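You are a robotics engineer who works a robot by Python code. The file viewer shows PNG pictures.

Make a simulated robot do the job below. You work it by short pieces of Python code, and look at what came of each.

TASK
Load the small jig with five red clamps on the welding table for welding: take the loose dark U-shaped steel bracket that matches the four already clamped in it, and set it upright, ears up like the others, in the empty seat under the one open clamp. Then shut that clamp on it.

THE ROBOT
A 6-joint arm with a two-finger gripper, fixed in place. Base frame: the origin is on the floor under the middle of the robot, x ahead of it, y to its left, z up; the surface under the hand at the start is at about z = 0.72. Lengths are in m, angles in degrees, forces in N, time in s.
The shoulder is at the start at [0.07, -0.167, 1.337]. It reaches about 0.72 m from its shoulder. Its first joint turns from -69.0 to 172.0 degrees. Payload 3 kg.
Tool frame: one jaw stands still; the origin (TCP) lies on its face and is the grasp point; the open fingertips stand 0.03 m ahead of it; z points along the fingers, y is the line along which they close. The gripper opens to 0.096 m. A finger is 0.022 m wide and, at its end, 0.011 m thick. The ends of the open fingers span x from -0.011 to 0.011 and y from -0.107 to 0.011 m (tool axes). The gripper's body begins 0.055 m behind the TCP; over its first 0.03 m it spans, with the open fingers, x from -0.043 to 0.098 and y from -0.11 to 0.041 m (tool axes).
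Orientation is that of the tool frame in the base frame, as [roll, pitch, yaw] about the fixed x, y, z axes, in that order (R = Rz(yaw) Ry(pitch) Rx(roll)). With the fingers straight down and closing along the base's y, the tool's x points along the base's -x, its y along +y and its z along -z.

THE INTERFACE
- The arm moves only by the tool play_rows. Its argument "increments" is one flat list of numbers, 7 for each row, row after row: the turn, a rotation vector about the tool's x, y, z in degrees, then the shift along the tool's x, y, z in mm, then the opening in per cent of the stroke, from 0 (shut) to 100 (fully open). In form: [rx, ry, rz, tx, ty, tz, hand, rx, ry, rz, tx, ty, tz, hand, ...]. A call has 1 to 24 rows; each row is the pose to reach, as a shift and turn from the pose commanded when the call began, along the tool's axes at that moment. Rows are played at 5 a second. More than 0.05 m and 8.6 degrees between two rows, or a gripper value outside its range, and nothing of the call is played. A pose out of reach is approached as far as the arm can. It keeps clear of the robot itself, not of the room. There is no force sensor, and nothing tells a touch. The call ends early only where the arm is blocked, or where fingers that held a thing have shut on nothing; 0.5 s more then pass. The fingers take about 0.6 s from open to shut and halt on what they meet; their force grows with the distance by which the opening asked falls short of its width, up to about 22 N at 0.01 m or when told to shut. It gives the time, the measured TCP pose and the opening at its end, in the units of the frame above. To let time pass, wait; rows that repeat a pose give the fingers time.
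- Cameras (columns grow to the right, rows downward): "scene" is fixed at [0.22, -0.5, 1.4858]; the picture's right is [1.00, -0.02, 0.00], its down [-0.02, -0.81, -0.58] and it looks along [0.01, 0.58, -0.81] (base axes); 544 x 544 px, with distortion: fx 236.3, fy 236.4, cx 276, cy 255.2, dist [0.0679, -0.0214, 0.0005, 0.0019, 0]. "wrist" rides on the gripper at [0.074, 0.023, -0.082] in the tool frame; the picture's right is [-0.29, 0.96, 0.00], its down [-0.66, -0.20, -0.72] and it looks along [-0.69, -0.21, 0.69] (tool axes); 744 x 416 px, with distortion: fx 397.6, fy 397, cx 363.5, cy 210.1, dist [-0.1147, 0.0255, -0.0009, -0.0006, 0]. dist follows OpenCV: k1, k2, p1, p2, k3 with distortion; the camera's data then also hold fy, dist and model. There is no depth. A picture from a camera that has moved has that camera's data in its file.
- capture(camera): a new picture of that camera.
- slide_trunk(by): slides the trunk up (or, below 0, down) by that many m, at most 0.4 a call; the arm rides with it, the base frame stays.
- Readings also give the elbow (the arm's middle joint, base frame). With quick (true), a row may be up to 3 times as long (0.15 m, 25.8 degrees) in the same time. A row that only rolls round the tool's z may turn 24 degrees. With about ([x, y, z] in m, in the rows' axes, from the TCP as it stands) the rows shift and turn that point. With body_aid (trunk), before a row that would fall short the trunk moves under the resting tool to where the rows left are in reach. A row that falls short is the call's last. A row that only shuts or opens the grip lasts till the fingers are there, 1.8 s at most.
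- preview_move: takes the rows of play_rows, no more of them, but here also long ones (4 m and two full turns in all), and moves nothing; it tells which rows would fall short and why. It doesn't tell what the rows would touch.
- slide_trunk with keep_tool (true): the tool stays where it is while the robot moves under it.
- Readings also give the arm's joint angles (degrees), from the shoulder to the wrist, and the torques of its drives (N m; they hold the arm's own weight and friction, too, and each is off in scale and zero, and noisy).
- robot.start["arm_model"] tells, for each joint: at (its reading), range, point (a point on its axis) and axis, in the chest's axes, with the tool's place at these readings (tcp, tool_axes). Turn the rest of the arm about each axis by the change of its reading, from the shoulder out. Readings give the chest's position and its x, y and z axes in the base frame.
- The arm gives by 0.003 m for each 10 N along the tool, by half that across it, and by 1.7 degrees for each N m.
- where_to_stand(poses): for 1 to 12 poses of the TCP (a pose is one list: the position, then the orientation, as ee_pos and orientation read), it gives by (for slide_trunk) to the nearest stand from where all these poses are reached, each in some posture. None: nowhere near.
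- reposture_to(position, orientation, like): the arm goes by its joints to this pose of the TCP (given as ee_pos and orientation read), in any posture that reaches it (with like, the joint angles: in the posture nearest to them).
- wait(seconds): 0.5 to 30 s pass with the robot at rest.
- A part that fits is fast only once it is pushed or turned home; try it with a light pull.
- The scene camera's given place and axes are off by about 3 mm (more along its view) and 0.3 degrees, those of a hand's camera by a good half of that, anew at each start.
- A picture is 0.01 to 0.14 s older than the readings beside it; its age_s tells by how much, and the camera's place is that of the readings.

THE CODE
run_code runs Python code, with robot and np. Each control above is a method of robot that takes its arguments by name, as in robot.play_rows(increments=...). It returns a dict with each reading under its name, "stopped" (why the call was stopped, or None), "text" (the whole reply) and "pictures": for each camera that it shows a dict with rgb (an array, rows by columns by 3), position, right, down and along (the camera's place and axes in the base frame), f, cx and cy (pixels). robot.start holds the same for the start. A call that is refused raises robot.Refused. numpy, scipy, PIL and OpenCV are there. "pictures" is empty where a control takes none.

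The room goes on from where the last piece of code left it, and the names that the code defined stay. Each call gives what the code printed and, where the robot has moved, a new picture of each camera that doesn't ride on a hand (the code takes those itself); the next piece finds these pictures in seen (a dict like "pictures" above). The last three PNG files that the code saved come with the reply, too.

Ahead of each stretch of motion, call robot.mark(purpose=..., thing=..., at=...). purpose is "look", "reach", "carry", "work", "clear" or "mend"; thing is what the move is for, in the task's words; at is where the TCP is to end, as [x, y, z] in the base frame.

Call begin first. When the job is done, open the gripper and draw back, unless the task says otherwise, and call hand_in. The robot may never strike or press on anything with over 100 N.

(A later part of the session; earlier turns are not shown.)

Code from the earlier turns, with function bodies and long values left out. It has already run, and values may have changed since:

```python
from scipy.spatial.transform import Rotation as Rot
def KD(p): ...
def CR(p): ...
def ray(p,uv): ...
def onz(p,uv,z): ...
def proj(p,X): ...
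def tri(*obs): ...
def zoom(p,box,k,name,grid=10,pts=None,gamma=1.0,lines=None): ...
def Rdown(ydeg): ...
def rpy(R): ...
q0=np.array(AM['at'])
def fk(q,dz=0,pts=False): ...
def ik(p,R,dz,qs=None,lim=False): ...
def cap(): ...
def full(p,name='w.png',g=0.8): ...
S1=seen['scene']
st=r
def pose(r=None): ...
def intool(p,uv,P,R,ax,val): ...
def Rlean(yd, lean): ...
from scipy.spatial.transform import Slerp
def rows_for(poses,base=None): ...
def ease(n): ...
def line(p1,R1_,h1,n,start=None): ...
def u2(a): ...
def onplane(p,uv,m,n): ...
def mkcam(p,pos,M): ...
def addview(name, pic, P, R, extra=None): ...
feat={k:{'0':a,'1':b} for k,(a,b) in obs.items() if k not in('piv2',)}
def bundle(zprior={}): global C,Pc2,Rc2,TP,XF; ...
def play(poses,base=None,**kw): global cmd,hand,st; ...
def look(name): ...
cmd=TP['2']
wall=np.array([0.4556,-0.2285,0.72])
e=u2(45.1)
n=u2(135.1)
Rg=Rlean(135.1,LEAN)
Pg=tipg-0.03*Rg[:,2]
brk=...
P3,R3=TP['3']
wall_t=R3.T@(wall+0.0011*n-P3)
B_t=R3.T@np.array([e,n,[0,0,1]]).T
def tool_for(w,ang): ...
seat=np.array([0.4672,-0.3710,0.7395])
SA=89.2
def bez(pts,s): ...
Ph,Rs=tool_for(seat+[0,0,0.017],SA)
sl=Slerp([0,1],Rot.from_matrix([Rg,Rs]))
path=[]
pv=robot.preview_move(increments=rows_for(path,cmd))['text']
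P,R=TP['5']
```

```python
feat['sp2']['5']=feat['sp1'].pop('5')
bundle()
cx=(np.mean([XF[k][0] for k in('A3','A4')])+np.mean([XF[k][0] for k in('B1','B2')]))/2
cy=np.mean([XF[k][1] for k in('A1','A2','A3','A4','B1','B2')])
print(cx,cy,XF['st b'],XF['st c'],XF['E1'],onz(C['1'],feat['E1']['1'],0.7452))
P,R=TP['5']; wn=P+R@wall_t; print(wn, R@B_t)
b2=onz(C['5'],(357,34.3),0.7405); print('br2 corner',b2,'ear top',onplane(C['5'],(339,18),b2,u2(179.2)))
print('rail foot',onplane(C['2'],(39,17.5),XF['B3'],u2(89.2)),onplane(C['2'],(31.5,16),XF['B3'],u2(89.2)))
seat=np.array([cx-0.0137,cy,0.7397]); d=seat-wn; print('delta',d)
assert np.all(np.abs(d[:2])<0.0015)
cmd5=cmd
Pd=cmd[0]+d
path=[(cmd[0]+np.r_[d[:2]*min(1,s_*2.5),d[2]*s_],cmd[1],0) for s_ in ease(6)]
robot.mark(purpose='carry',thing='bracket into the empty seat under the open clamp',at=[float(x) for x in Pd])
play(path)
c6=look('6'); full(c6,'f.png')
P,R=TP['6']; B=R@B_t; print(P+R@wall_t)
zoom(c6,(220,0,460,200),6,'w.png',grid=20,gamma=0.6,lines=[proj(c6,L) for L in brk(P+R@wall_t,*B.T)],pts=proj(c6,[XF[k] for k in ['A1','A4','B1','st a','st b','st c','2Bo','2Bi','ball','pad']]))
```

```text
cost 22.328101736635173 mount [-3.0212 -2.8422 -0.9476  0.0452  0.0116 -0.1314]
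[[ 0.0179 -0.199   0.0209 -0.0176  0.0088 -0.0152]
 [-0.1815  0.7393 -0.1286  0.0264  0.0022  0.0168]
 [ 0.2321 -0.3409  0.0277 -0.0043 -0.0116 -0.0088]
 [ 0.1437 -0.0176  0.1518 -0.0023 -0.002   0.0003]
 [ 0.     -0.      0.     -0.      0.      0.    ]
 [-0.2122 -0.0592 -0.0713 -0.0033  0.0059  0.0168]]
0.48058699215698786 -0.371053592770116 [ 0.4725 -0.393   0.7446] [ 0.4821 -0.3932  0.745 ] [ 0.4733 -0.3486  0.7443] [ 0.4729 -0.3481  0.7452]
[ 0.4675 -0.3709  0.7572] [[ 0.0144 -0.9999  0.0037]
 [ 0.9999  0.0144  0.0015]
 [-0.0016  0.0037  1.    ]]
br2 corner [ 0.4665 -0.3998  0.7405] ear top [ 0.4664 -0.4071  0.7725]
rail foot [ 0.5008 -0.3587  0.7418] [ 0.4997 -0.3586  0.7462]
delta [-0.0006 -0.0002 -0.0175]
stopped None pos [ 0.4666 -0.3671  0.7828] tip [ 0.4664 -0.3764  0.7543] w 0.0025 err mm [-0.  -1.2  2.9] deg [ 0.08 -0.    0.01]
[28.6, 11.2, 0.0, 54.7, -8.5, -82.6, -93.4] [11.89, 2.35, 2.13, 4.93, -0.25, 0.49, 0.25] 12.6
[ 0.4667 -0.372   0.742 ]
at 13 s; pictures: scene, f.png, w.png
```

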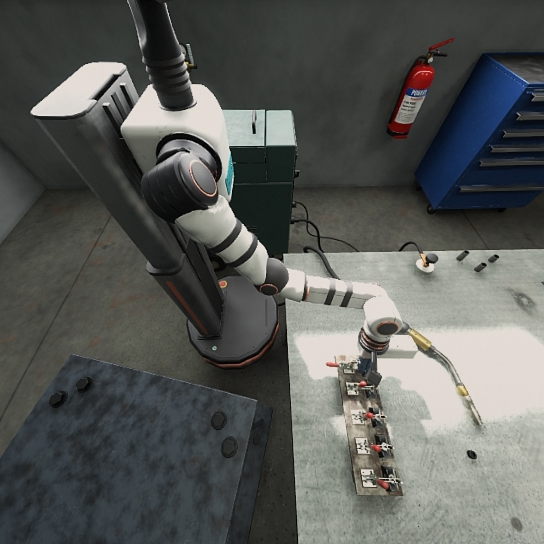

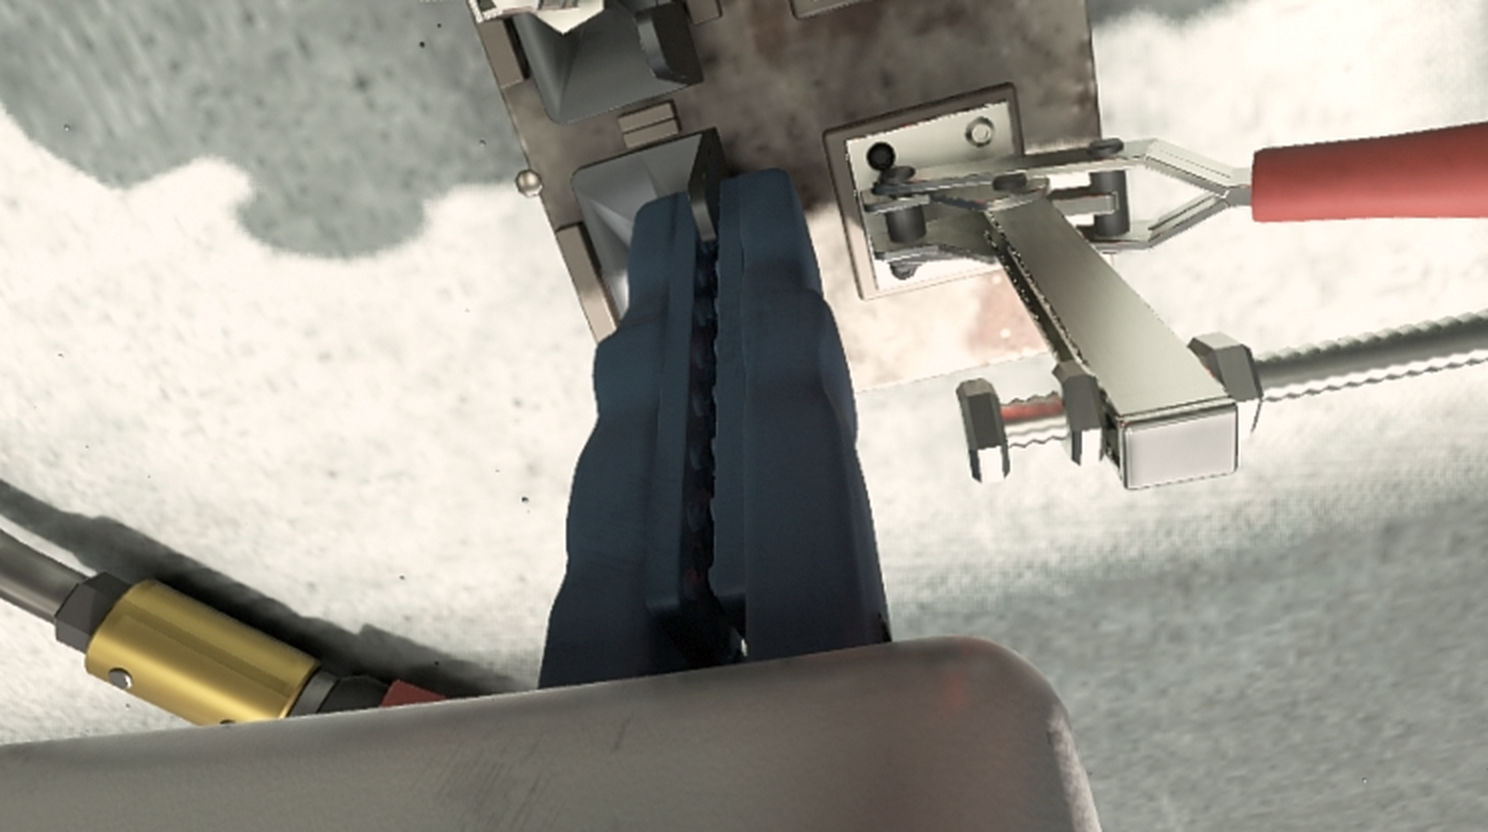

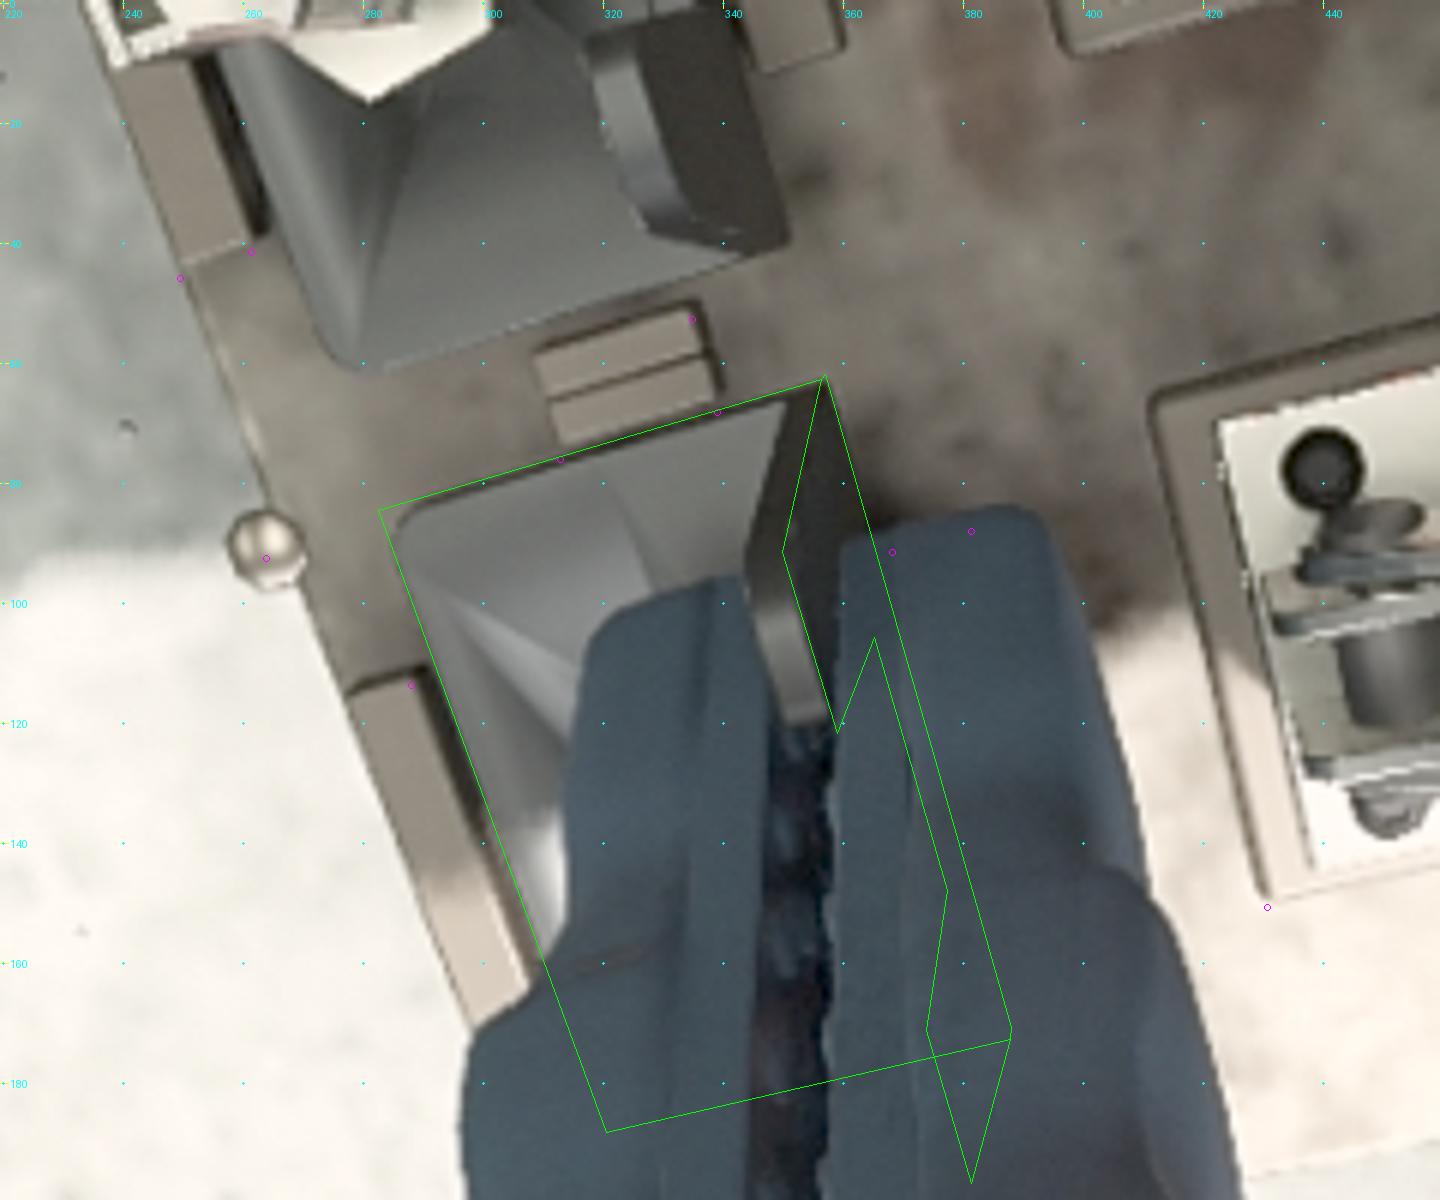

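```python
z6=lambda x,y:(220+x/6-.5,y/6-.5)
for k,xy in {'st a':(693,303),'st b':(717,397),'st c':(561,445),'2Bo':(181,266),'2Bi':(251,237),'2Ao':(841,45),'2Ai':(765,72),'ball':(267,549),'B1':(413,672),'pad':(1268,902),'scrB':(1389,800)}.items(): feat[k]['6']=z6(*xy)
feat['sp2']['6']=(262.3,249.3)
feat['b2w']={'5':(357,34.3),'6':z6(791,243),'1':(130.8,95.6),'0':(190.6,22.3)}
bundle()
P,R=TP['6']; print('wall',P+R@wall_t,'neighbour foot corner',XF['b2w'],'rail top',np.mean([XF[k][2] for k in('2Ai','2Bi','A4','B1','st b')]))
z5=lambda x,y:(400+x/4-.5,20+y/4-.5)
yc=-0.3705
ny=u2(89.2); m0=np.array([0.4806,-0.37105,0])
for k,xy in {'pivot':(198,312),'linkpin':(566,275),'grip0':(815,242),'bulb':(1320,196),'mid':(1060,222),'sp_tail':(1370,422),'armtop':(648,640),'foot':(322,630)}.items():
    print(k,onplane(C['5'],z5(*xy),m0,ny))
for k,xy in {'pivot':(906,220),'linkpin':(1108,201),'grip0':(1254,186)}.items():
    print(k,onplane(C['6'],(xy[0]/2-.25,xy[1]/2-.25),m0,ny))
for off in [0.007,0.008,0.009]:
    print(off,'piv',onplane(C['1'],(143.9,46),m0+off*ny,ny),onplane(C['5'],z5(182,228),m0-off*ny,ny),'link',onplane(C['1'],(98,6.3),m0+off*ny,ny),onplane(C['5'],z5(556,176),m0-off*ny,ny))
print('armpiv',onplane(C['1'],(114,32),m0+0.006*ny,ny),onplane(C['5'],z5(384,239),m0-0.006*ny,ny))
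for a,b in [((1310,112),(1325,283)),((822,178),(828,306)),((1050,150),(1065,293))]:
    o,d1=ray(C['5'],z5(*a));o,d2=ray(C['5'],z5(*b));c=onplane(C['5'],z5(*np.mean([a,b],0)),m0,ny);print('dia',np.linalg.norm(d1-d2)*np.linalg.norm(c-o),c)
print('scene tip',onplane(S1,(325.4,363.5),m0,ny),onz(S1,(325.4,363.5),0.785),onz(S1,(337.5,364.7),0.772), proj(S1,[XF['foot'],XF['plate'],XF['sp2top']]))
print('handle2',onplane(C['0'],(102,42),np.array([0.48,-0.4212,0]),ny),onplane(C['0'],(121,26),np.array([0.48,-0.4212,0]),ny),onplane(C['0'],(138,13),np.array([0.48,-0.4132,0]),ny))
print('handle3',onplane(C['0'],(38.5,69),np.array([0.48,-0.4842,0]),ny),onplane(C['0'],(79,38),np.array([0.48,-0.4762,0]),ny),onplane(C['0'],(99,24.5),np.array([0.48,-0.4762,0]),ny))
```

```text
cost 26.562053228169844 mount [-3.0818 -2.8184 -0.94    0.0493  0.0267 -0.1078]
[[ 0.0261 -0.2175  0.0092 -0.0173  0.0063 -0.0147]
 [-0.2245  0.7515 -0.1253  0.0258  0.0057  0.0115]
 [ 0.1796 -0.3435 -0.0291 -0.0026 -0.0092 -0.0097]
 [ 0.0869 -0.0156  0.1353 -0.0022 -0.0015 -0.    ]
 [-0.     -0.      0.     -0.      0.     -0.    ]
 [-0.2826 -0.3945 -0.0074 -0.0032  0.0099  0.0191]
 [ 0.2057  0.3368  0.0174 -0.0005 -0.007  -0.0013]]
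wall [ 0.4669 -0.3717  0.742 ] neighbour foot corner [ 0.4663 -0.4001  0.7416] rail top 0.744297946546902
pivot [ 0.4393 -0.3705  0.7522]
linkpin [ 0.4112 -0.3701  0.769 ]
grip0 [ 0.3945 -0.3698  0.7757]
bulb [ 0.3676 -0.3695  0.7911]
mid [ 0.3809 -0.3697  0.7842]
sp_tail [ 0.3895 -0.3698  0.8255]
armtop [ 0.4267 -0.3703  0.8318]
foot [ 0.4404 -0.3705  0.8234]
pivot [ 0.4392 -0.3705  0.7522]
linkpin [ 0.4112 -0.3701  0.7671]
grip0 [ 0.394  -0.3698  0.7749]
0.007 piv [ 0.4391 -0.3635  0.7513] [ 0.4388 -0.3775  0.7484] link [ 0.4103 -0.3631  0.766 ] [ 0.41   -0.3771  0.7649]
0.008 piv [ 0.4388 -0.3625  0.7528] [ 0.4391 -0.3785  0.7535] link [ 0.4101 -0.3621  0.7674] [ 0.4112 -0.3781  0.7695]
0.009 piv [ 0.4385 -0.3615  0.7543] [ 0.4394 -0.3795  0.7587] link [ 0.41   -0.3611  0.7688] [ 0.4125 -0.3791  0.7741]
armpiv [ 0.4239 -0.3643  0.7657] [ 0.4246 -0.3763  0.7679]
dia 0.011095080001330766 [ 0.3679 -0.3695  0.7913]
dia 0.00938760689425031 [ 0.394  -0.3698  0.7763]
dia 0.009930386331260206 [ 0.3809 -0.3697  0.784 ]
scene tip [ 0.3497 -0.3692  0.8209] [ 0.3567 -0.3622  0.785 ] [ 0.3919 -0.3629  0.772 ] [[361.4699 363.9162]
 [371.9014 357.3024]
 [381.1704 389.5739]]
handle2 [ 0.4368 -0.4206  0.8312] [ 0.4372 -0.4206  0.8021] [ 0.4363 -0.4126  0.7856]
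handle3 [ 0.4366 -0.4836  0.8295] [ 0.4364 -0.4756  0.7816] [ 0.4381 -0.4756  0.7494]
at 13 s; pictures: none, as the robot has not moved
```

```python
piv=np.array([0.439,-0.3705,0.7522]); nx=u2(-0.8); up=np.array([0,0,1.])
hd=lambda a: nx*np.cos(np.radians(a))+up*np.sin(np.radians(a))
def seg(a,b,r,k=12): return [np.r_[np.array(a)+(np.array(b)-np.array(a))*t,r] for t in np.linspace(0,1,k)]
OB={'others':np.array(sum([seg([0.437,y,0.75],[0.437,y,0.834],0.008)+seg([0.483,y,0.75],[0.483,y,0.797],0.004)+seg([0.42,y,0.768],[0.49,y,0.768],0.006) for y in(-0.4206,-0.4836,-0.54,-0.592)],[])),
'arm':np.array(seg([0.4265,-0.3705,0.76],[0.4265,-0.3705,0.829],0.006)+seg([0.386,-0.37,0.825],[0.44,-0.37,0.8235],0.005)),
'handle':np.array(seg(piv,piv+0.084*hd(151.2),0.0056,25)),
'ears':np.array(sum([seg([0.468,y,0.745],[0.468,y,0.771],0.001) for y in(-0.388,-0.38,-0.363,-0.355)],[]))}
def clear(p,R,h,names=None):
    w=0.096*h/100
    boxes=[((-.011,0,0.005),(.011,.012,.03)),((-.011,0,-.055),(.011,.017,.005)),((-.011,-w-.012,.005),(.011,-w,.03)),((-.011,-w-.017,-.055),(.011,-w,.005)),((-.043,-.11,-.13),(.098,.041,-.055))]
    out={}
    for k in names or OB:
        Q=(OB[k][:,:3]-p)@R
        out[k]=int(round(1000*min((np.linalg.norm(np.maximum(0,np.maximum(np.array(lo)-Q,Q-np.array(hi))),axis=1)-OB[k][:,3]).min() for lo,hi in boxes)))
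    out['zmin']=round(float(min((p+R@np.array([x,y,z]))[2] for lo,hi in boxes for x in(lo[0],hi[0]) for y in (lo[1],hi[1]) for z in (lo[2],hi[2]))),3)
    return out
A0=151.2; PH0=46
def hpose(a,gap=0.0,back=0.0,ph=None):
    ph=PH0-(A0-a) if ph is None else ph
    R=Rlean(89.2,-ph); bulb=piv+0.080*hd(a)
    return bulb+(0.0053+gap)*ny-(0.014+back)*R[:,2],R
q=np.array(st['joint angles'])
for a in [151.2,135,120,105,91,88]:
    p,R=hpose(a); q,err=ik(p,R,-0.125,q if a<151 else q0); print(a,p,np.round(q),round(err,2),fk(q,-0.125,True)[2][3],clear(p,R,11,['others']))
Pp,Rp=hpose(A0,gap=0.008,back=0.04)
Rcur=cmd[1]; Pa=cmd[0]+[-0.0015,0,0.003]
tipa=Pa+0.03*Rcur[:,2]; tipp=Pp+0.03*Rp[:,2]
sl=Slerp([0,1],Rot.from_matrix([Rcur,Rp])); print(np.degrees(Rot.from_matrix(Rcur.T@Rp).magnitude()))
N=22; path=[]; q=np.array(st['joint angles'])
for i,s_ in enumerate(ease(N)):
    t=np.clip((i+1-4)/(N-4),0,1); k=0.6*(3*t*t-2*t**3)+0.4*t
    R=sl(min(k,1)).as_matrix(); tip=bez([tipa,tipa+[0,0.012,0.10],tipp+[0.05,0.05,0.06],tipp],s_); h=20+9*k
    p=tip-0.03*R[:,2]; path.append((p,R,h)); q,err=ik(p,R,-0.125,q); print(tip,np.round(q),clear(p,R,h))
rel=[(cmd[0]+[0,0,0.002],Rcur,20)]
print(robot.preview_move(increments=rows_for(rel+path,cmd))['text'])
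```

```text
151.2 [ 0.3589 -0.3641  0.8005] [-37.  42.   0. 106.  11. -22.  32.] 0.0 [-0.0248 -0.3441  1.0403] {'others': 44, 'zmin': 0.768}
135 [ 0.3756 -0.3643  0.8209] [-27.  50.   0. 112.  32. -50.  23.] 0.0 [ 0.0163 -0.3672  1.0479] {'others': 42, 'zmin': 0.789}
120 [ 0.3955 -0.3646  0.835 ] [ -6.  40.   0. 106.  37. -81.  11.] 0.0 [ 0.076  -0.3372  1.0098] {'others': 33, 'zmin': 0.803}
105 [ 0.4184 -0.3649  0.8435] [  16.   28.    0.   87.   27. -104.   -1.] 0.0 [ 0.1609 -0.2894  0.996 ] {'others': 21, 'zmin': 0.813}
91 [ 0.4411 -0.3652  0.8458] [  37.   19.    0.   57.   13. -109.  -10.] 0.0 [ 0.2414 -0.2546  1.0308] {'others': 21, 'zmin': 0.814}
88 [ 0.446  -0.3653  0.8455] [  43.   18.    0.   46.   10. -107.  -12.] 0.0 [ 0.26   -0.2486  1.0473] {'others': 21, 'zmin': 0.814}
106.40342172962858
[ 0.465  -0.3751  0.7559] [ 28.  11.   0.  57.  -8. -84. -94.] {'others': 17, 'arm': 5, 'handle': 9, 'ears': 2, 'zmin': 0.752}
[ 0.4649 -0.3745  0.7603] [ 28.  12.   0.  58.  -8. -85. -94.] {'others': 22, 'arm': 4, 'handle': 10, 'ears': 2, 'zmin': 0.757}
[ 0.4646 -0.3734  0.7674] [ 27.  12.   0.  60.  -8. -87. -94.] {'others': 29, 'arm': 4, 'handle': 14, 'ears': 2, 'zmin': 0.764}
[ 0.4638 -0.3716  0.7765] [ 27.  12.   0.  63.  -8. -89. -94.] {'others': 33, 'arm': 2, 'handle': 21, 'ears': 4, 'zmin': 0.773}
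[ 0.4623 -0.3691  0.7871] [ 25.  13.   0.  68.  -5. -92. -92.] {'others': 36, 'arm': 0, 'handle': 30, 'ears': 13, 'zmin': 0.784}
[ 0.4597 -0.3658  0.7984] [ 24.  14.   0.  73.  -2. -95. -89.] {'others': 38, 'arm': -3, 'handle': 39, 'ears': 25, 'zmin': 0.795}
[ 0.4559 -0.3617  0.8097] [ 22.  15.   0.  79.   2. -98. -85.] {'others': 42, 'arm': -2, 'handle': 47, 'ears': 37, 'zmin': 0.806}
[ 0.4507 -0.357   0.8201] [  19.   18.    0.   85.    7. -100.  -79.] {'others': 46, 'arm': 0, 'handle': 53, 'ears': 49, 'zmin': 0.817}
[ 0.4441 -0.3519  0.8291] [  16.   20.    0.   92.   12. -101.  -71.] {'others': 48, 'arm': 5, 'handle': 57, 'ears': 60, 'zmin': 0.826}
[ 0.4361 -0.3469  0.8361] [  11.   24.    0.   99.   19. -101.  -62.] {'others': 48, 'arm': 10, 'handle': 60, 'ears': 69, 'zmin': 0.834}
[ 0.4271 -0.3424  0.8409] [  6.  29.   0. 106.  26. -98. -51.] {'others': 46, 'arm': 16, 'handle': 61, 'ears': 77, 'zmin': 0.838}
[ 0.4174 -0.3388  0.8432] [ -2.  36.   0. 112.  33. -91. -40.] {'others': 46, 'arm': 14, 'handle': 59, 'ears': 83, 'zmin': 0.839}
[ 0.4072 -0.3366  0.8431] [-10.  44.   0. 117.  38. -81. -27.] {'others': 47, 'arm': 14, 'handle': 56, 'ears': 87, 'zmin': 0.838}
[ 0.3971 -0.3358  0.841 ] [-21.  54.   0. 121.  41. -67. -13.] {'others': 50, 'arm': 15, 'handle': 52, 'ears': 91, 'zmin': 0.835}
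[ 0.3874 -0.3367  0.837 ] [-35.  69.   0. 123.  37. -48.   8.] {'others': 54, 'arm': 9, 'handle': 45, 'ears': 94, 'zmin': 0.83}
[ 0.3785 -0.3389  0.8319] [-46.  76.   0. 121.  24. -35.  29.] {'others': 56, 'arm': 3, 'handle': 36, 'ears': 98, 'zmin': 0.824}
[ 0.3706 -0.3422  0.8261] [-51.  75.   0. 118.  10. -28.  47.] {'others': 58, 'arm': 3, 'handle': 26, 'ears': 101, 'zmin': 0.818}
[ 0.3639 -0.346   0.8203] [-55.  75.   0. 114.  -6. -22.  66.] {'others': 61, 'arm': 4, 'handle': 20, 'ears': 105, 'zmin': 0.812}
[ 0.3587 -0.3498  0.8151] [-57.  73.   0. 110. -22. -18.  84.] {'others': 65, 'arm': 11, 'handle': 17, 'ears': 109, 'zmin': 0.807}
[ 0.3549 -0.3531  0.811 ] [-57.  72.   0. 106. -37. -16. 102.] {'others': 69, 'arm': 18, 'handle': 18, 'ears': 112, 'zmin': 0.803}
[ 0.3526 -0.3552  0.8083] [-62.  80.   0. 102. -61. -19. 137.] {'others': 72, 'arm': 24, 'handle': 19, 'ears': 115, 'zmin': 0.799}
[ 0.3518 -0.356   0.8074] [-58.  72.   0. 102. -58. -16. 128.] {'others': 74, 'arm': 26, 'handle': 19, 'ears': 116, 'zmin': 0.796}
would fall short: row 17, 18, 19, 20, 21, 22, 23 (row 17: the arm can't take that pose from this posture; short by 0.01 m and 6.0 degrees; another posture of the arm reaches the last pose; with body_aid the robot looks for a place from which the rows are in reach)
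at 13 s; pictures: scene
```

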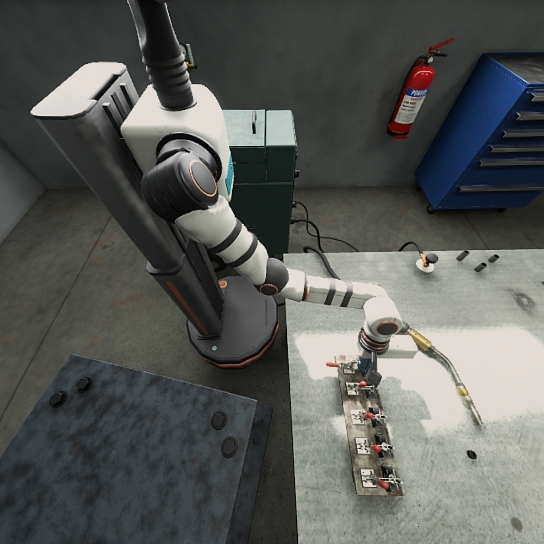

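```python
PH0=20
def hpose(a,gap=0.0,back=0.0,ph=None):
    ph=PH0-25*(max(0,A0-a)/60)**2.3 if ph is None else ph
    R=Rlean(89.2,-ph); bulb=piv+0.080*hd(a)
    return bulb+(0.0053+gap)*ny-(0.019+back)*R[:,2],R
q=q0
for a in [151.2,135,120,105,91,88]:
    p,R=hpose(a); q,err=ik(p,R,-0.125,q); print(a,p,np.round(q),round(err,2),clear(p,R,11,['others']+(['arm'] if a>150 else [])))
Pp,Rp=hpose(A0,gap=0.008,back=0.032)
Pa=cmd[0]+[-0.001,0,0.003]
tipa=Pa+0.03*Rcur[:,2]; tipp=Pp+0.03*Rp[:,2]
sl=Slerp([0,1],Rot.from_matrix([Rcur,Rp])); print(np.degrees(Rot.from_matrix(Rcur.T@Rp).magnitude()))
N=22; path=[]; q=np.array(st['joint angles'])
for i,s_ in enumerate(ease(N)):
    t=np.clip((i+1-4)/(N-5),0,1); k=0.6*(3*t*t-2*t**3)+0.4*t
    R=sl(min(k,1)).as_matrix(); tip=bez([tipa,tipa+[0,0.022,0.06],[0.462,-0.315,0.885],tipp+[-0.025,0.012,0.07],tipp],s_); h=20+9*k
    p=tip-0.03*R[:,2]; path.append((p,R,h)); q,err=ik(p,R,-0.125,q); print(tip,np.round(q),clear(p,R,h))
rel=[(cmd[0]+[0,0,0.002],Rcur,20)]
print(robot.preview_move(increments=rows_for(rel+path,cmd))['text'])
print(robot.preview_move(increments=rows_for(path[1::2]+[(*hpose(a),20) for a in [151.2,140,130,120,110,100,91,88]],cmd))['text'])
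```

```text
151.2 [ 0.3625 -0.3641  0.8086] [-22.  46.   0. 111.  37. -64.  17.] 0.0 {'others': 47, 'arm': 13, 'zmin': 0.777}
135 [ 0.3764 -0.3643  0.8268] [-17.  47.   0. 111.  39. -70.  17.] 0.0 {'others': 45, 'zmin': 0.795}
120 [ 0.3943 -0.3646  0.8399] [ -6.  41.   0. 107.  38. -82.  12.] 0.0 {'others': 34, 'zmin': 0.808}
105 [ 0.4163 -0.3649  0.8484] [  9.  32.   0.  96.  32. -98.   4.] 0.0 {'others': 23, 'zmin': 0.817}
91 [ 0.4394 -0.3652  0.8511] [  27.   23.    0.   74.   20. -107.   -6.] 0.0 {'others': 22, 'zmin': 0.82}
88 [ 0.4446 -0.3653  0.851 ] [  32.   21.    0.   67.   17. -108.   -8.] 0.0 {'others': 23, 'zmin': 0.82}
96.12890203032488
[ 0.4655 -0.3748  0.7556] [ 28.  11.   0.  56.  -8. -83. -94.] {'others': 17, 'arm': 5, 'handle': 9, 'ears': 1, 'zmin': 0.752}
[ 0.4654 -0.3735  0.7593] [ 28.  11.   0.  58.  -8. -84. -94.] {'others': 21, 'arm': 6, 'handle': 10, 'ears': 1, 'zmin': 0.756}
[ 0.4654 -0.3711  0.7653] [ 27.  11.   0.  59.  -8. -86. -94.] {'others': 27, 'arm': 6, 'handle': 13, 'ears': 1, 'zmin': 0.762}
[ 0.4651 -0.3678  0.7737] [ 27.  11.   0.  62.  -8. -88. -94.] {'others': 36, 'arm': 6, 'handle': 20, 'ears': 2, 'zmin': 0.77}
[ 0.4644 -0.3636  0.784 ] [ 26.  11.   0.  66.  -7. -91. -92.] {'others': 41, 'arm': 5, 'handle': 29, 'ears': 9, 'zmin': 0.781}
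[ 0.4628 -0.3588  0.796 ] [ 26.  12.   0.  70.  -6. -95. -88.] {'others': 44, 'arm': 6, 'handle': 40, 'ears': 22, 'zmin': 0.793}
[ 0.4597 -0.3535  0.809 ] [ 25.  12.   0.  74.  -3. -98. -84.] {'others': 49, 'arm': 8, 'handle': 50, 'ears': 37, 'zmin': 0.806}
[ 0.4547 -0.3483  0.8221] [  23.   13.    0.   80.   -1. -102.  -78.] {'others': 56, 'arm': 9, 'handle': 59, 'ears': 51, 'zmin': 0.819}
[ 0.4474 -0.3438  0.8345] [  22.   15.    0.   86.    3. -106.  -72.] {'others': 56, 'arm': 16, 'handle': 67, 'ears': 64, 'zmin': 0.831}
[ 0.4375 -0.3403  0.8452] [  19.   17.    0.   92.    7. -109.  -64.] {'others': 54, 'arm': 22, 'handle': 72, 'ears': 76, 'zmin': 0.842}
[ 0.4256 -0.3382  0.8534] [  15.   20.    0.   99.   13. -110.  -54.] {'others': 52, 'arm': 26, 'handle': 74, 'ears': 86, 'zmin': 0.851}
[ 0.4121 -0.3376  0.8585] [  10.   25.    0.  106.   20. -110.  -43.] {'others': 52, 'arm': 28, 'handle': 72, 'ears': 94, 'zmin': 0.857}
[ 0.3983 -0.3385  0.8602] [   4.   32.    0.  112.   29. -107.  -30.] {'others': 54, 'arm': 31, 'handle': 69, 'ears': 101, 'zmin': 0.858}
[ 0.3853 -0.3405  0.8585] [  -3.   40.    0.  117.   37. -100.  -17.] {'others': 58, 'arm': 31, 'handle': 64, 'ears': 107, 'zmin': 0.856}
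[ 0.3744 -0.3433  0.8539] [-12.  50.   0. 121.  44. -89.  -4.] {'others': 59, 'arm': 26, 'handle': 58, 'ears': 111, 'zmin': 0.851}
[ 0.3662 -0.3464  0.847 ] [-21.  61.   0. 123.  48. -76.   9.] {'others': 59, 'arm': 21, 'handle': 49, 'ears': 113, 'zmin': 0.844}
[ 0.3612 -0.3493  0.8388] [-31.  73.   0. 124.  49. -61.  22.] {'others': 60, 'arm': 15, 'handle': 41, 'ears': 113, 'zmin': 0.835}
[ 0.3591 -0.3518  0.8302] [-37.  78.   0. 123.  47. -53.  32.] {'others': 61, 'arm': 12, 'handle': 34, 'ears': 111, 'zmin': 0.826}
[ 0.3591 -0.3538  0.8223] [-36.  73.   0. 122.  44. -53.  34.] {'others': 62, 'arm': 12, 'handle': 27, 'ears': 109, 'zmin': 0.819}
[ 0.3602 -0.3551  0.816 ] [-34.  67.   0. 121.  42. -56.  33.] {'others': 62, 'arm': 15, 'handle': 22, 'ears': 107, 'zmin': 0.812}
[ 0.3614 -0.3559  0.8119] [-33.  64.   0. 120.  40. -56.  33.] {'others': 62, 'arm': 17, 'handle': 18, 'ears': 105, 'zmin': 0.808}
[ 0.3619 -0.3561  0.8105] [-32.  62.   0. 120.  40. -57.  32.] {'others': 62, 'arm': 17, 'handle': 17, 'ears': 104, 'zmin': 0.807}
would fall short: row 19 (row 19: the arm can't take that pose from this posture; short by 0.004 m and 2.0 degrees; another posture of the arm reaches the last pose; with body_aid the robot looks for a place from which the rows are in reach)
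every row is in reach
at 13 s; pictures: scene
```

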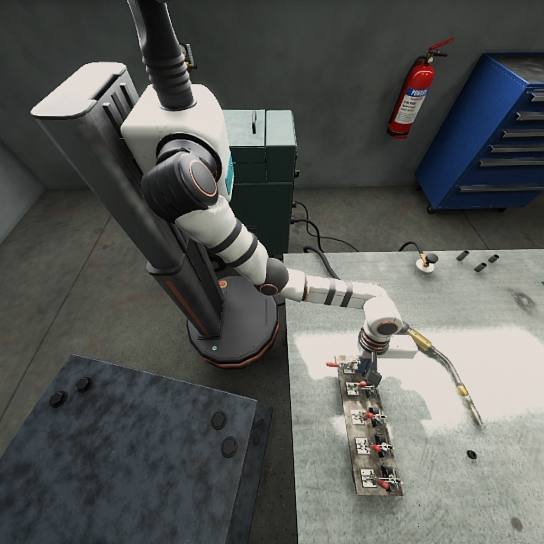

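```python
OB['arm']=np.array(seg([0.4265,-0.3705,0.76],[0.4265,-0.3705,0.829],0.006)+seg([0.389,-0.37,0.825],[0.42,-0.37,0.824],0.003)+seg([0.42,-0.37,0.824],[0.44,-0.37,0.8235],0.005))
PH0=11
def hpose(a,gap=0.0,back=0.0,ph=None):
    ph=PH0-16*(max(0,A0-a)/60)**3.3 if ph is None else ph
    R=Rlean(89.2,-ph); bulb=piv+0.080*hd(a)
    return bulb+(0.0053+gap)*ny-(0.019+back)*R[:,2],R
q=q0
for a in [151.2,135,120,105,91,88]:
    p,R=hpose(a); q,err=ik(p,R,-0.125,q); print(a,p,np.round(q),round(err,2),clear(p,R,11,['others']+(['arm'] if a>150 else [])))
Pp,Rp=hpose(A0,gap=0.008,back=0.030,ph=9)
tipp=Pp+0.03*Rp[:,2]
sl=Slerp([0,1],Rot.from_matrix([Rcur,Rp]))
N=22; path=[]; q=np.array(st['joint angles']); mc=99
for i,s_ in enumerate(ease(N)):
    t=np.clip((i+1-4)/(N-5),0,1); k=0.6*(3*t*t-2*t**3)+0.4*t
    R=sl(min(k,1)).as_matrix(); tip=bez([tipa,tipa+[0,0.022,0.06],[0.462,-0.315,0.885],tipp+[-0.025,0.012,0.07],tipp],s_); h=20+9*k
    p=tip-0.03*R[:,2]; path.append((p,R,h)); q,err=ik(p,R,-0.125,q); c=clear(p,R,h); mc=min(mc,c['arm'],c['others'],c['handle'])
    if i>9: print(tip,np.round(q),c)
pv=robot.preview_move(increments=rows_for(rel+path,cmd))['text']; print(pv,mc)
if 'every row' in pv and mc>=5:
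    robot.mark(purpose='clear',thing='bracket in its seat',at=[float(x) for x in rel[0][0]])
    play(rel)
    c7=look('7'); zoom(c7,(220,0,460,220),5,'w.png',grid=20,gamma=0.6)
```

```text
151.2 [ 0.3654 -0.3642  0.8094] [-11.  40.   0. 106.  37. -80.  11.] 0.0 {'others': 47, 'arm': 13, 'zmin': 0.778}
135 [ 0.379  -0.3644  0.8274] [ -7.  41.   0. 106.  38. -84.  11.] 0.0 {'others': 46, 'zmin': 0.796}
120 [ 0.3961 -0.3646  0.8402] [ -0.  37.   0. 103.  37. -91.   8.] 0.0 {'others': 33, 'zmin': 0.809}
105 [ 0.417  -0.3649  0.8484] [  11.   31.    0.   93.   31. -100.    3.] 0.0 {'others': 23, 'zmin': 0.818}
91 [ 0.4394 -0.3652  0.8511] [  27.   23.    0.   74.   20. -107.   -6.] 0.0 {'others': 22, 'zmin': 0.82}
88 [ 0.4445 -0.3653  0.851 ] [  31.   21.    0.   67.   17. -108.   -8.] 0.0 {'others': 23, 'zmin': 0.82}
[ 0.4269 -0.3382  0.8531] [  19.   17.    0.   93.    7. -113.  -57.] {'others': 52, 'arm': 26, 'handle': 75, 'ears': 83, 'zmin': 0.85}
[ 0.4139 -0.3376  0.8581] [  16.   20.    0.   99.   12. -115.  -48.] {'others': 51, 'arm': 27, 'handle': 74, 'ears': 91, 'zmin': 0.856}
[ 0.4006 -0.3385  0.8596] [  12.   24.    0.  105.   19. -115.  -37.] {'others': 52, 'arm': 29, 'handle': 71, 'ears': 97, 'zmin': 0.858}
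[ 0.3881 -0.3406  0.8578] [   7.   29.    0.  109.   26. -113.  -26.] {'others': 56, 'arm': 28, 'handle': 65, 'ears': 102, 'zmin': 0.857}
[ 0.3776 -0.3434  0.8531] [   2.   35.    0.  113.   33. -108.  -15.] {'others': 55, 'arm': 27, 'handle': 58, 'ears': 106, 'zmin': 0.852}
[ 0.3698 -0.3464  0.8461] [  -3.   40.    0.  115.   38. -103.   -5.] {'others': 55, 'arm': 21, 'handle': 49, 'ears': 107, 'zmin': 0.845}
[ 0.3651 -0.3494  0.8379] [ -7.  44.   0. 116.  41. -97.   2.] {'others': 56, 'arm': 14, 'handle': 41, 'ears': 107, 'zmin': 0.836}
[ 0.3632 -0.3519  0.8293] [-10.  46.   0. 115.  43. -92.   8.] {'others': 57, 'arm': 11, 'handle': 33, 'ears': 106, 'zmin': 0.828}
[ 0.3633 -0.3538  0.8214] [-11.  46.   0. 115.  43. -89.  12.] {'others': 58, 'arm': 13, 'handle': 26, 'ears': 104, 'zmin': 0.82}
[ 0.3644 -0.3552  0.815 ] [-12.  46.   0. 114.  42. -87.  15.] {'others': 58, 'arm': 16, 'handle': 20, 'ears': 101, 'zmin': 0.813}
[ 0.3656 -0.3559  0.8109] [-12.  46.   0. 113.  42. -85.  17.] {'others': 58, 'arm': 17, 'handle': 17, 'ears': 100, 'zmin': 0.809}
[ 0.3661 -0.3562  0.8095] [-12.  45.   0. 112.  42. -85.  17.] {'others': 57, 'arm': 17, 'handle': 16, 'ears': 98, 'zmin': 0.808}
every row is in reach 5
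stopped None pos [ 0.4667 -0.3661  0.7813] tip [ 0.4665 -0.3754  0.7528] w 0.0189 err mm [ 0.1 -0.2 -0.6] deg [ 0.08  0.09 -0.02]
[28.3, 11.2, 0.0, 55.3, -8.5, -82.9, -93.4] [13.29, 3.12, 1.73, 6.5, -0.97, 0.18, 0.27] 13.4
at 13 s; pictures: scene, w.png
```

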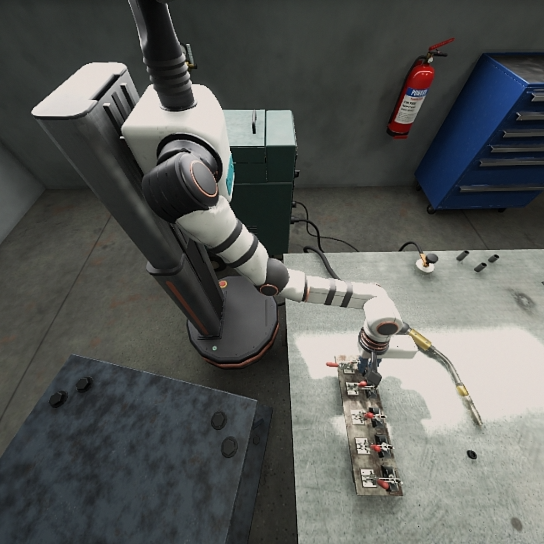

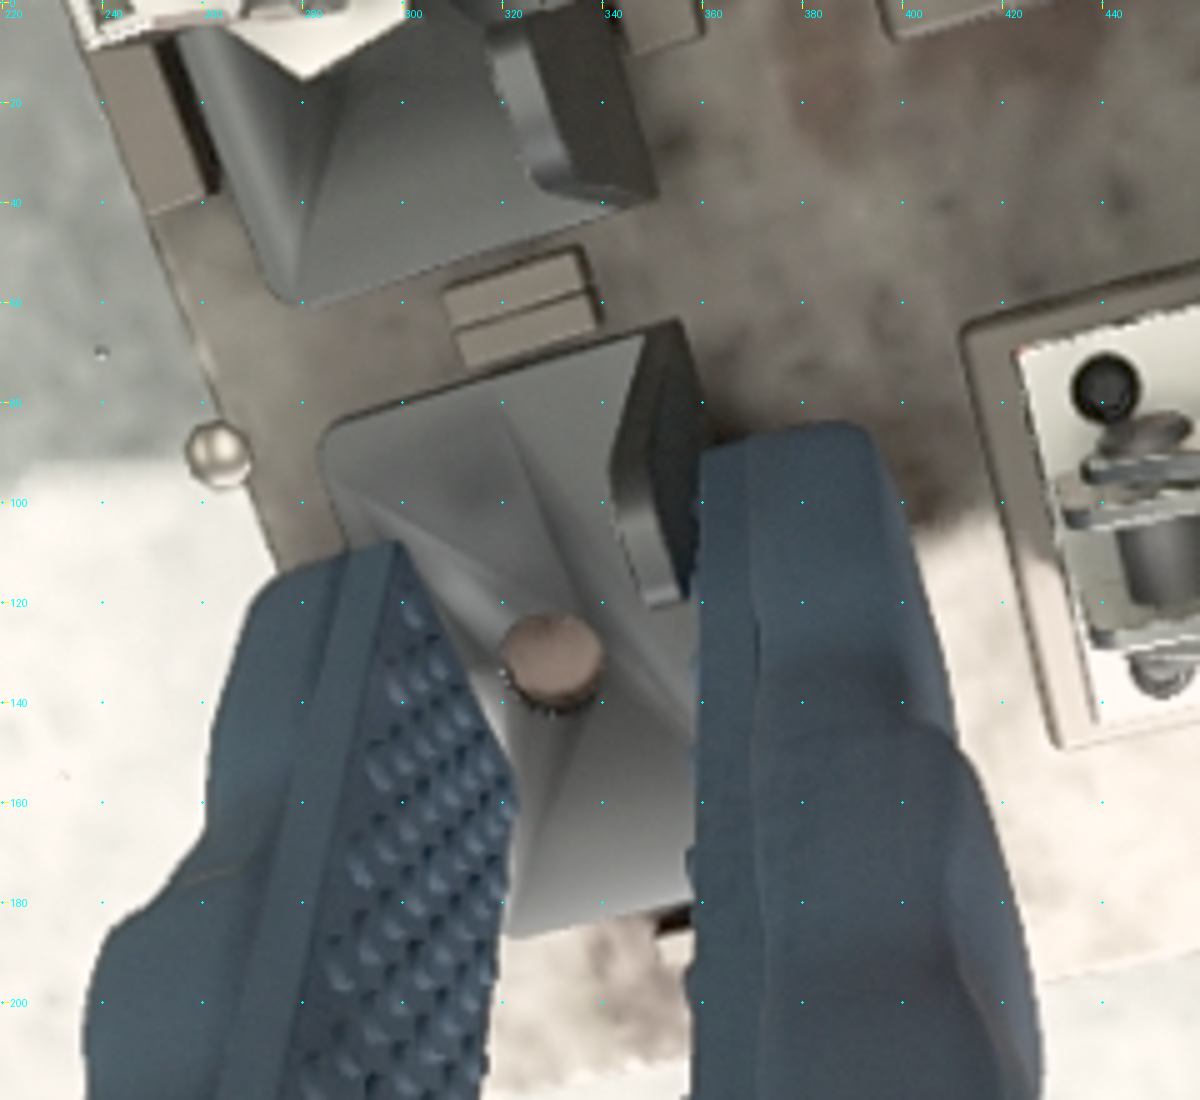

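```python
p2=[];q=np.array(st['joint angles']);mc=99
for i,(p,R,h) in enumerate(path):
    b=3.5*np.sin(np.pi*np.clip((i-6)/12,0,1))**2
    Rn=Rot.from_euler('y',-b,degrees=True).as_matrix()@R; pn=p+0.03*R[:,2]-0.03*Rn[:,2]; p2.append((pn,Rn,h))
    q,_=ik(pn,Rn,-0.125,q); c=clear(pn,Rn,h); mc=min(mc,c['arm'],c['others'],c['handle']); print(int(q[5]),c['arm'],end=' | ')
pv=robot.preview_move(increments=rows_for(p2,cmd))['text']; print(pv,mc)
if 'every row' in pv and mc>=5:
    robot.mark(purpose='reach',thing='red handle of the open clamp',at=[float(x) for x in hpose(A0)[0]])
    play(p2)
    c8=look('8'); full(c8,'f.png')
    zoom(c8,(180,0,480,330),4,'w.png',grid=20,gamma=0.8,pts=proj(c8,[piv+r_*hd(A0) for r_ in(0,0.032,0.051,0.08,0.089)]+[XF['pad'],XF['scrB']]))
```

```text
-83 5 | -84 6 | -86 6 | -88 6 | -91 6 | -94 6 | -98 8 | -102 9 | -105 16 | -109 22 | -111 26 | -112 28 | -111 30 | -108 29 | -104 28 | -99 21 | -95 14 | -91 11 | -88 13 | -86 16 | -85 17 | -85 17 | every row is in reach 5
stopped None pos [ 0.3614 -0.3566  0.8403] tip [ 0.3661 -0.3567  0.8107] w 0.0278 err mm [-0.  -0.5  1.2] deg [-0.  -0.1  0. ]
[-11.9, 45.0, 0.0, 112.8, 41.2, -85.8, 16.7] [6.73, 6.02, 1.81, 4.07, -0.94, 0.02, 0.19] 18.8
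at 19 s; pictures: scene, f.png, w.png
```

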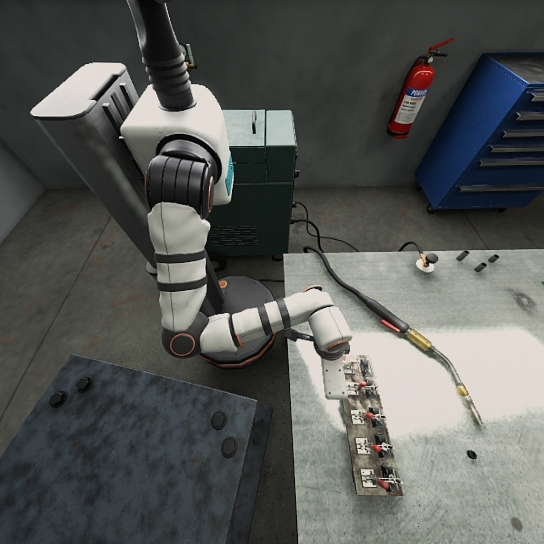

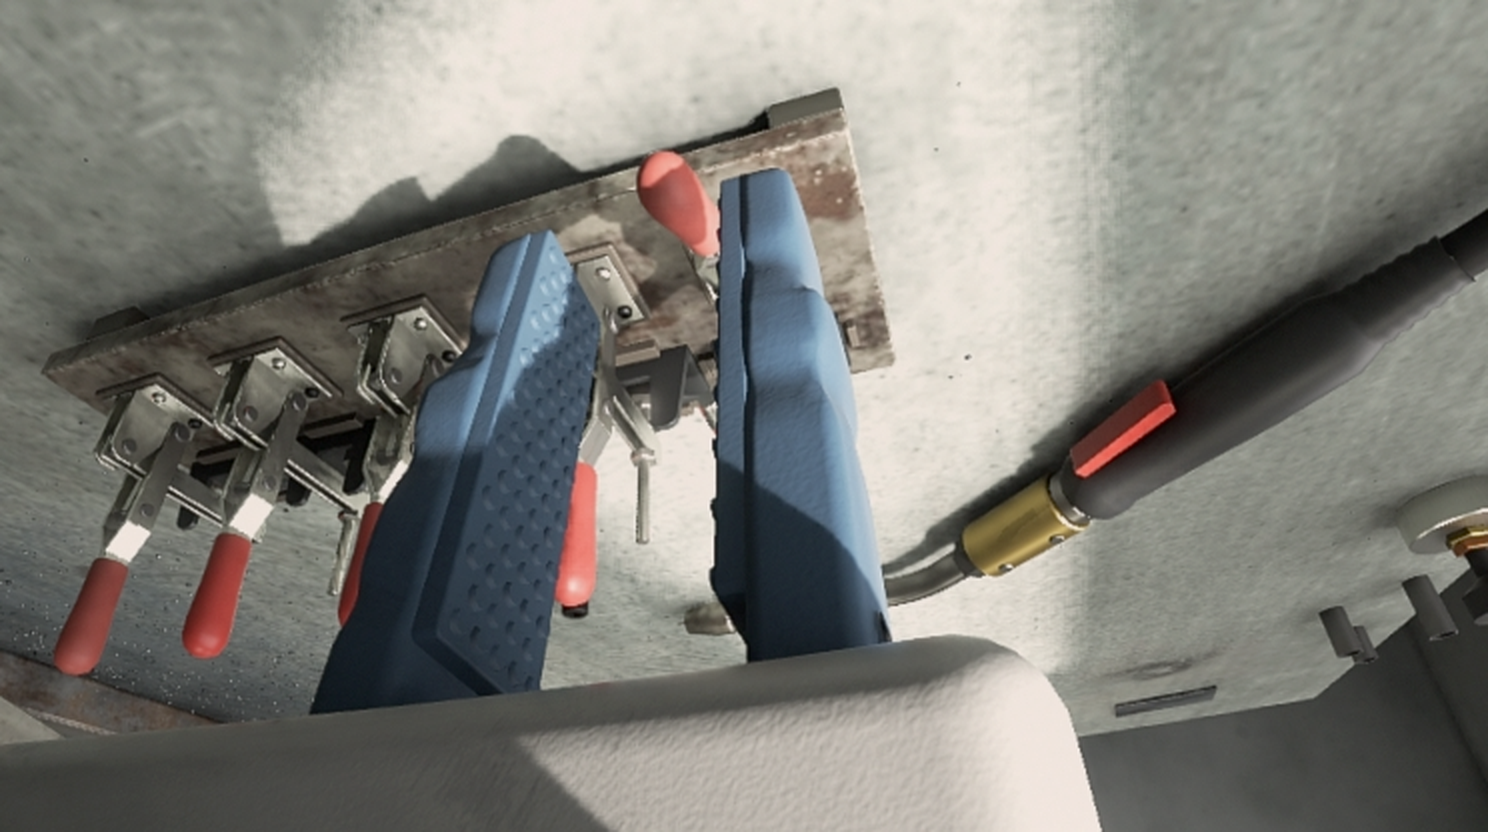

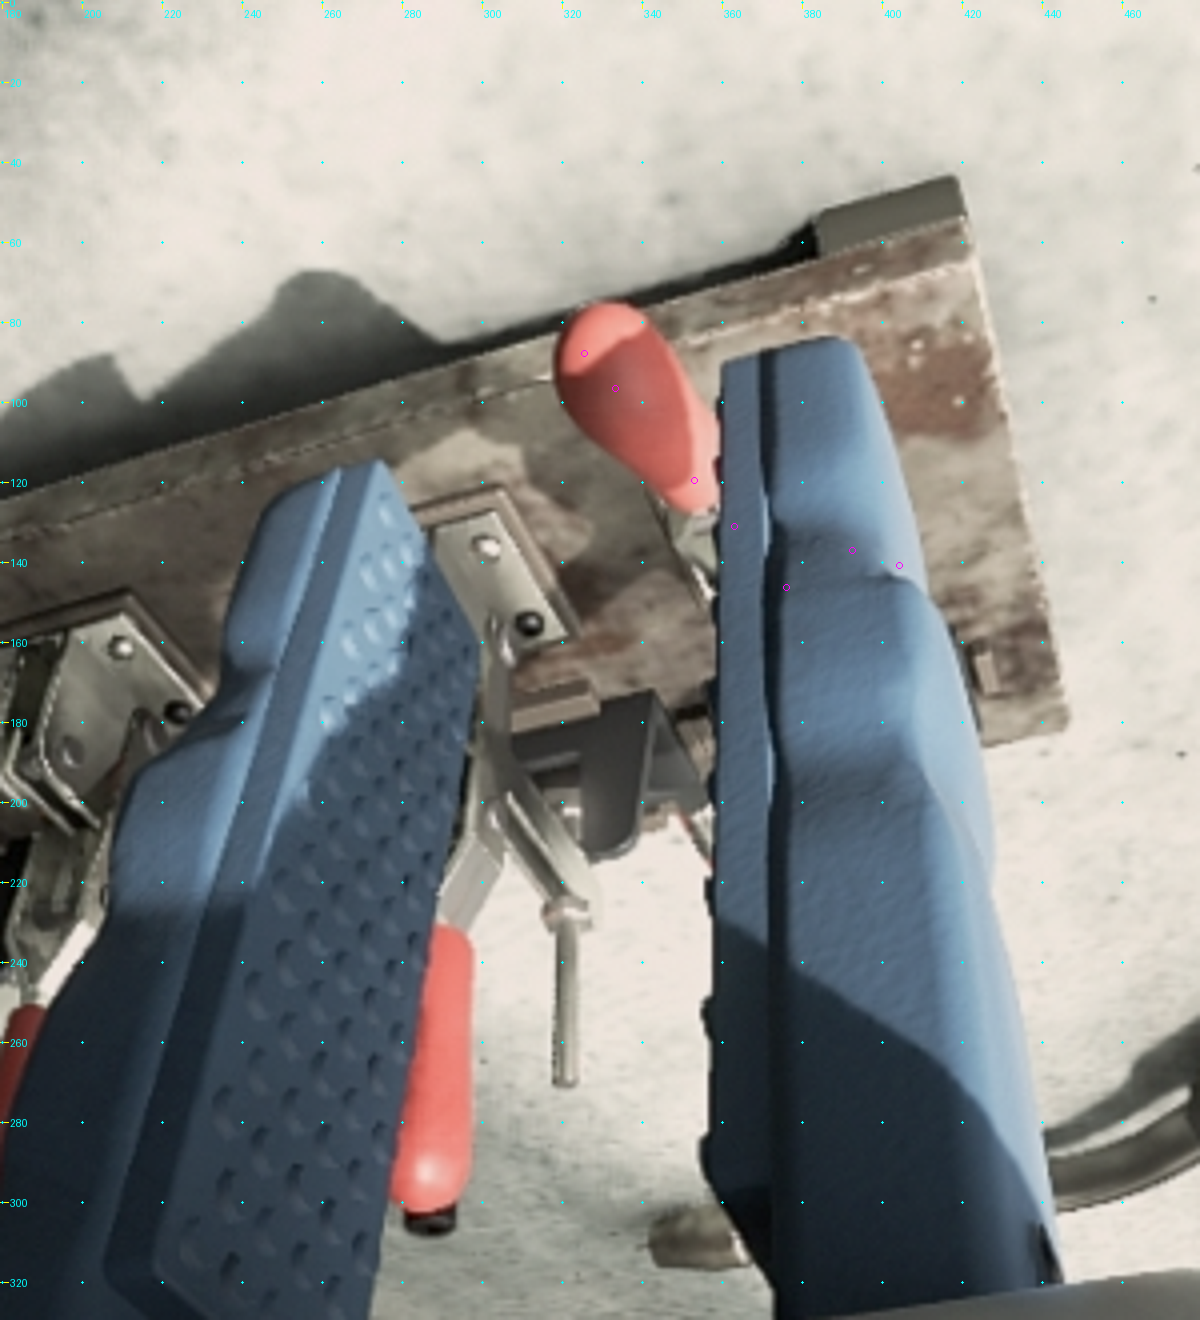

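```python
z8=lambda x,y:(180+x/4-.5,y/4-.5)
for k,xy in {'plate':(1069,728),'b2w':(653,689),'2Ao':(585,696),'2Ai':(600,714)}.items(): feat[k]['8']=z8(*xy)
feat['sp1']['8']=(483.7,178.2); feat['sp2']['8']=(468.5,188.8)
feat['screw3']['8']=z8(177,712)
feat['pad2']={'1':(105,75.5),'8':z8(579,632),'6':z6(1073,56)}
bundle()
for k in feat:
    if '8' in feat[k]: print(k,np.round(proj(C['8'],XF[k])[0]-feat[k]['8'],1))
print('bulb',tri((C['5'],z5(1320,197)),(C['8'],z8(612,365))))
print('grip0',tri((C['5'],z5(822,242)),(C['6'],(627,93)),(C['8'],z8(697,473))))
print('shut2',tri((C['0'],(102,42)),(C['8'],z8(430,1170))))
print('shut4',onplane(C['8'],(102,319),np.array([0.48,-0.54,0]),ny))
print(TP['8'][0],cmd[0])
zoom(C['8'],(305,65,375,140),14,'w.png',grid=10,gamma=0.9)
```

```text
cost 53.139630509121126 mount [-2.9773 -2.9661 -1.122  -0.0398  0.0129 -0.1233]
[[-0.047  -0.3845 -0.0644 -0.0215  0.0085 -0.0192]
 [-0.2624  0.7133 -0.229   0.0218  0.0077  0.0082]
 [ 0.1856 -0.2595 -0.0021 -0.0026 -0.0105 -0.0109]
 [ 0.0459  0.1207  0.1084 -0.0007 -0.0009  0.0002]
 [-0.     -0.      0.      0.      0.     -0.    ]
 [-0.2173 -0.5075 -0.1038 -0.0068  0.0104  0.0133]
 [ 0.2252  0.2083 -0.0815 -0.0043 -0.0052 -0.0032]
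 [-0.     -0.      0.      0.     -0.      0.    ]
 [ 0.0652  0.1601  0.3939  0.0113 -0.0114  0.0159]]
plate [-0.3  0.3]
screw3 [-0.1 -0. ]
sp1 [-0.1  0.3]
sp2 [ 5.5 -0.6]
2Ao [ 0.2 -0.3]
2Ai [-0.8 -0.3]
b2w [-0.3  0.2]
pad2 [0.6 0.5]
bulb (array([ 0.3669, -0.369 ,  0.7902]), [array([-0.2,  0.5]), array([-0.3, -0. ])])
grip0 (array([ 0.3943, -0.3698,  0.776 ]), [array([-0.9,  0.4]), array([0.4, 1.4]), array([-1.1, -0.2])])
shut2 (array([ 0.4362, -0.4187,  0.8339]), [array([-0.4,  0.2]), array([ 0.5, -0.4])])
shut4 [ 0.4378 -0.5394  0.8315]
[ 0.3617 -0.3561  0.8402] [ 0.3614 -0.3561  0.8391]
at 19 s; pictures: w.png
```

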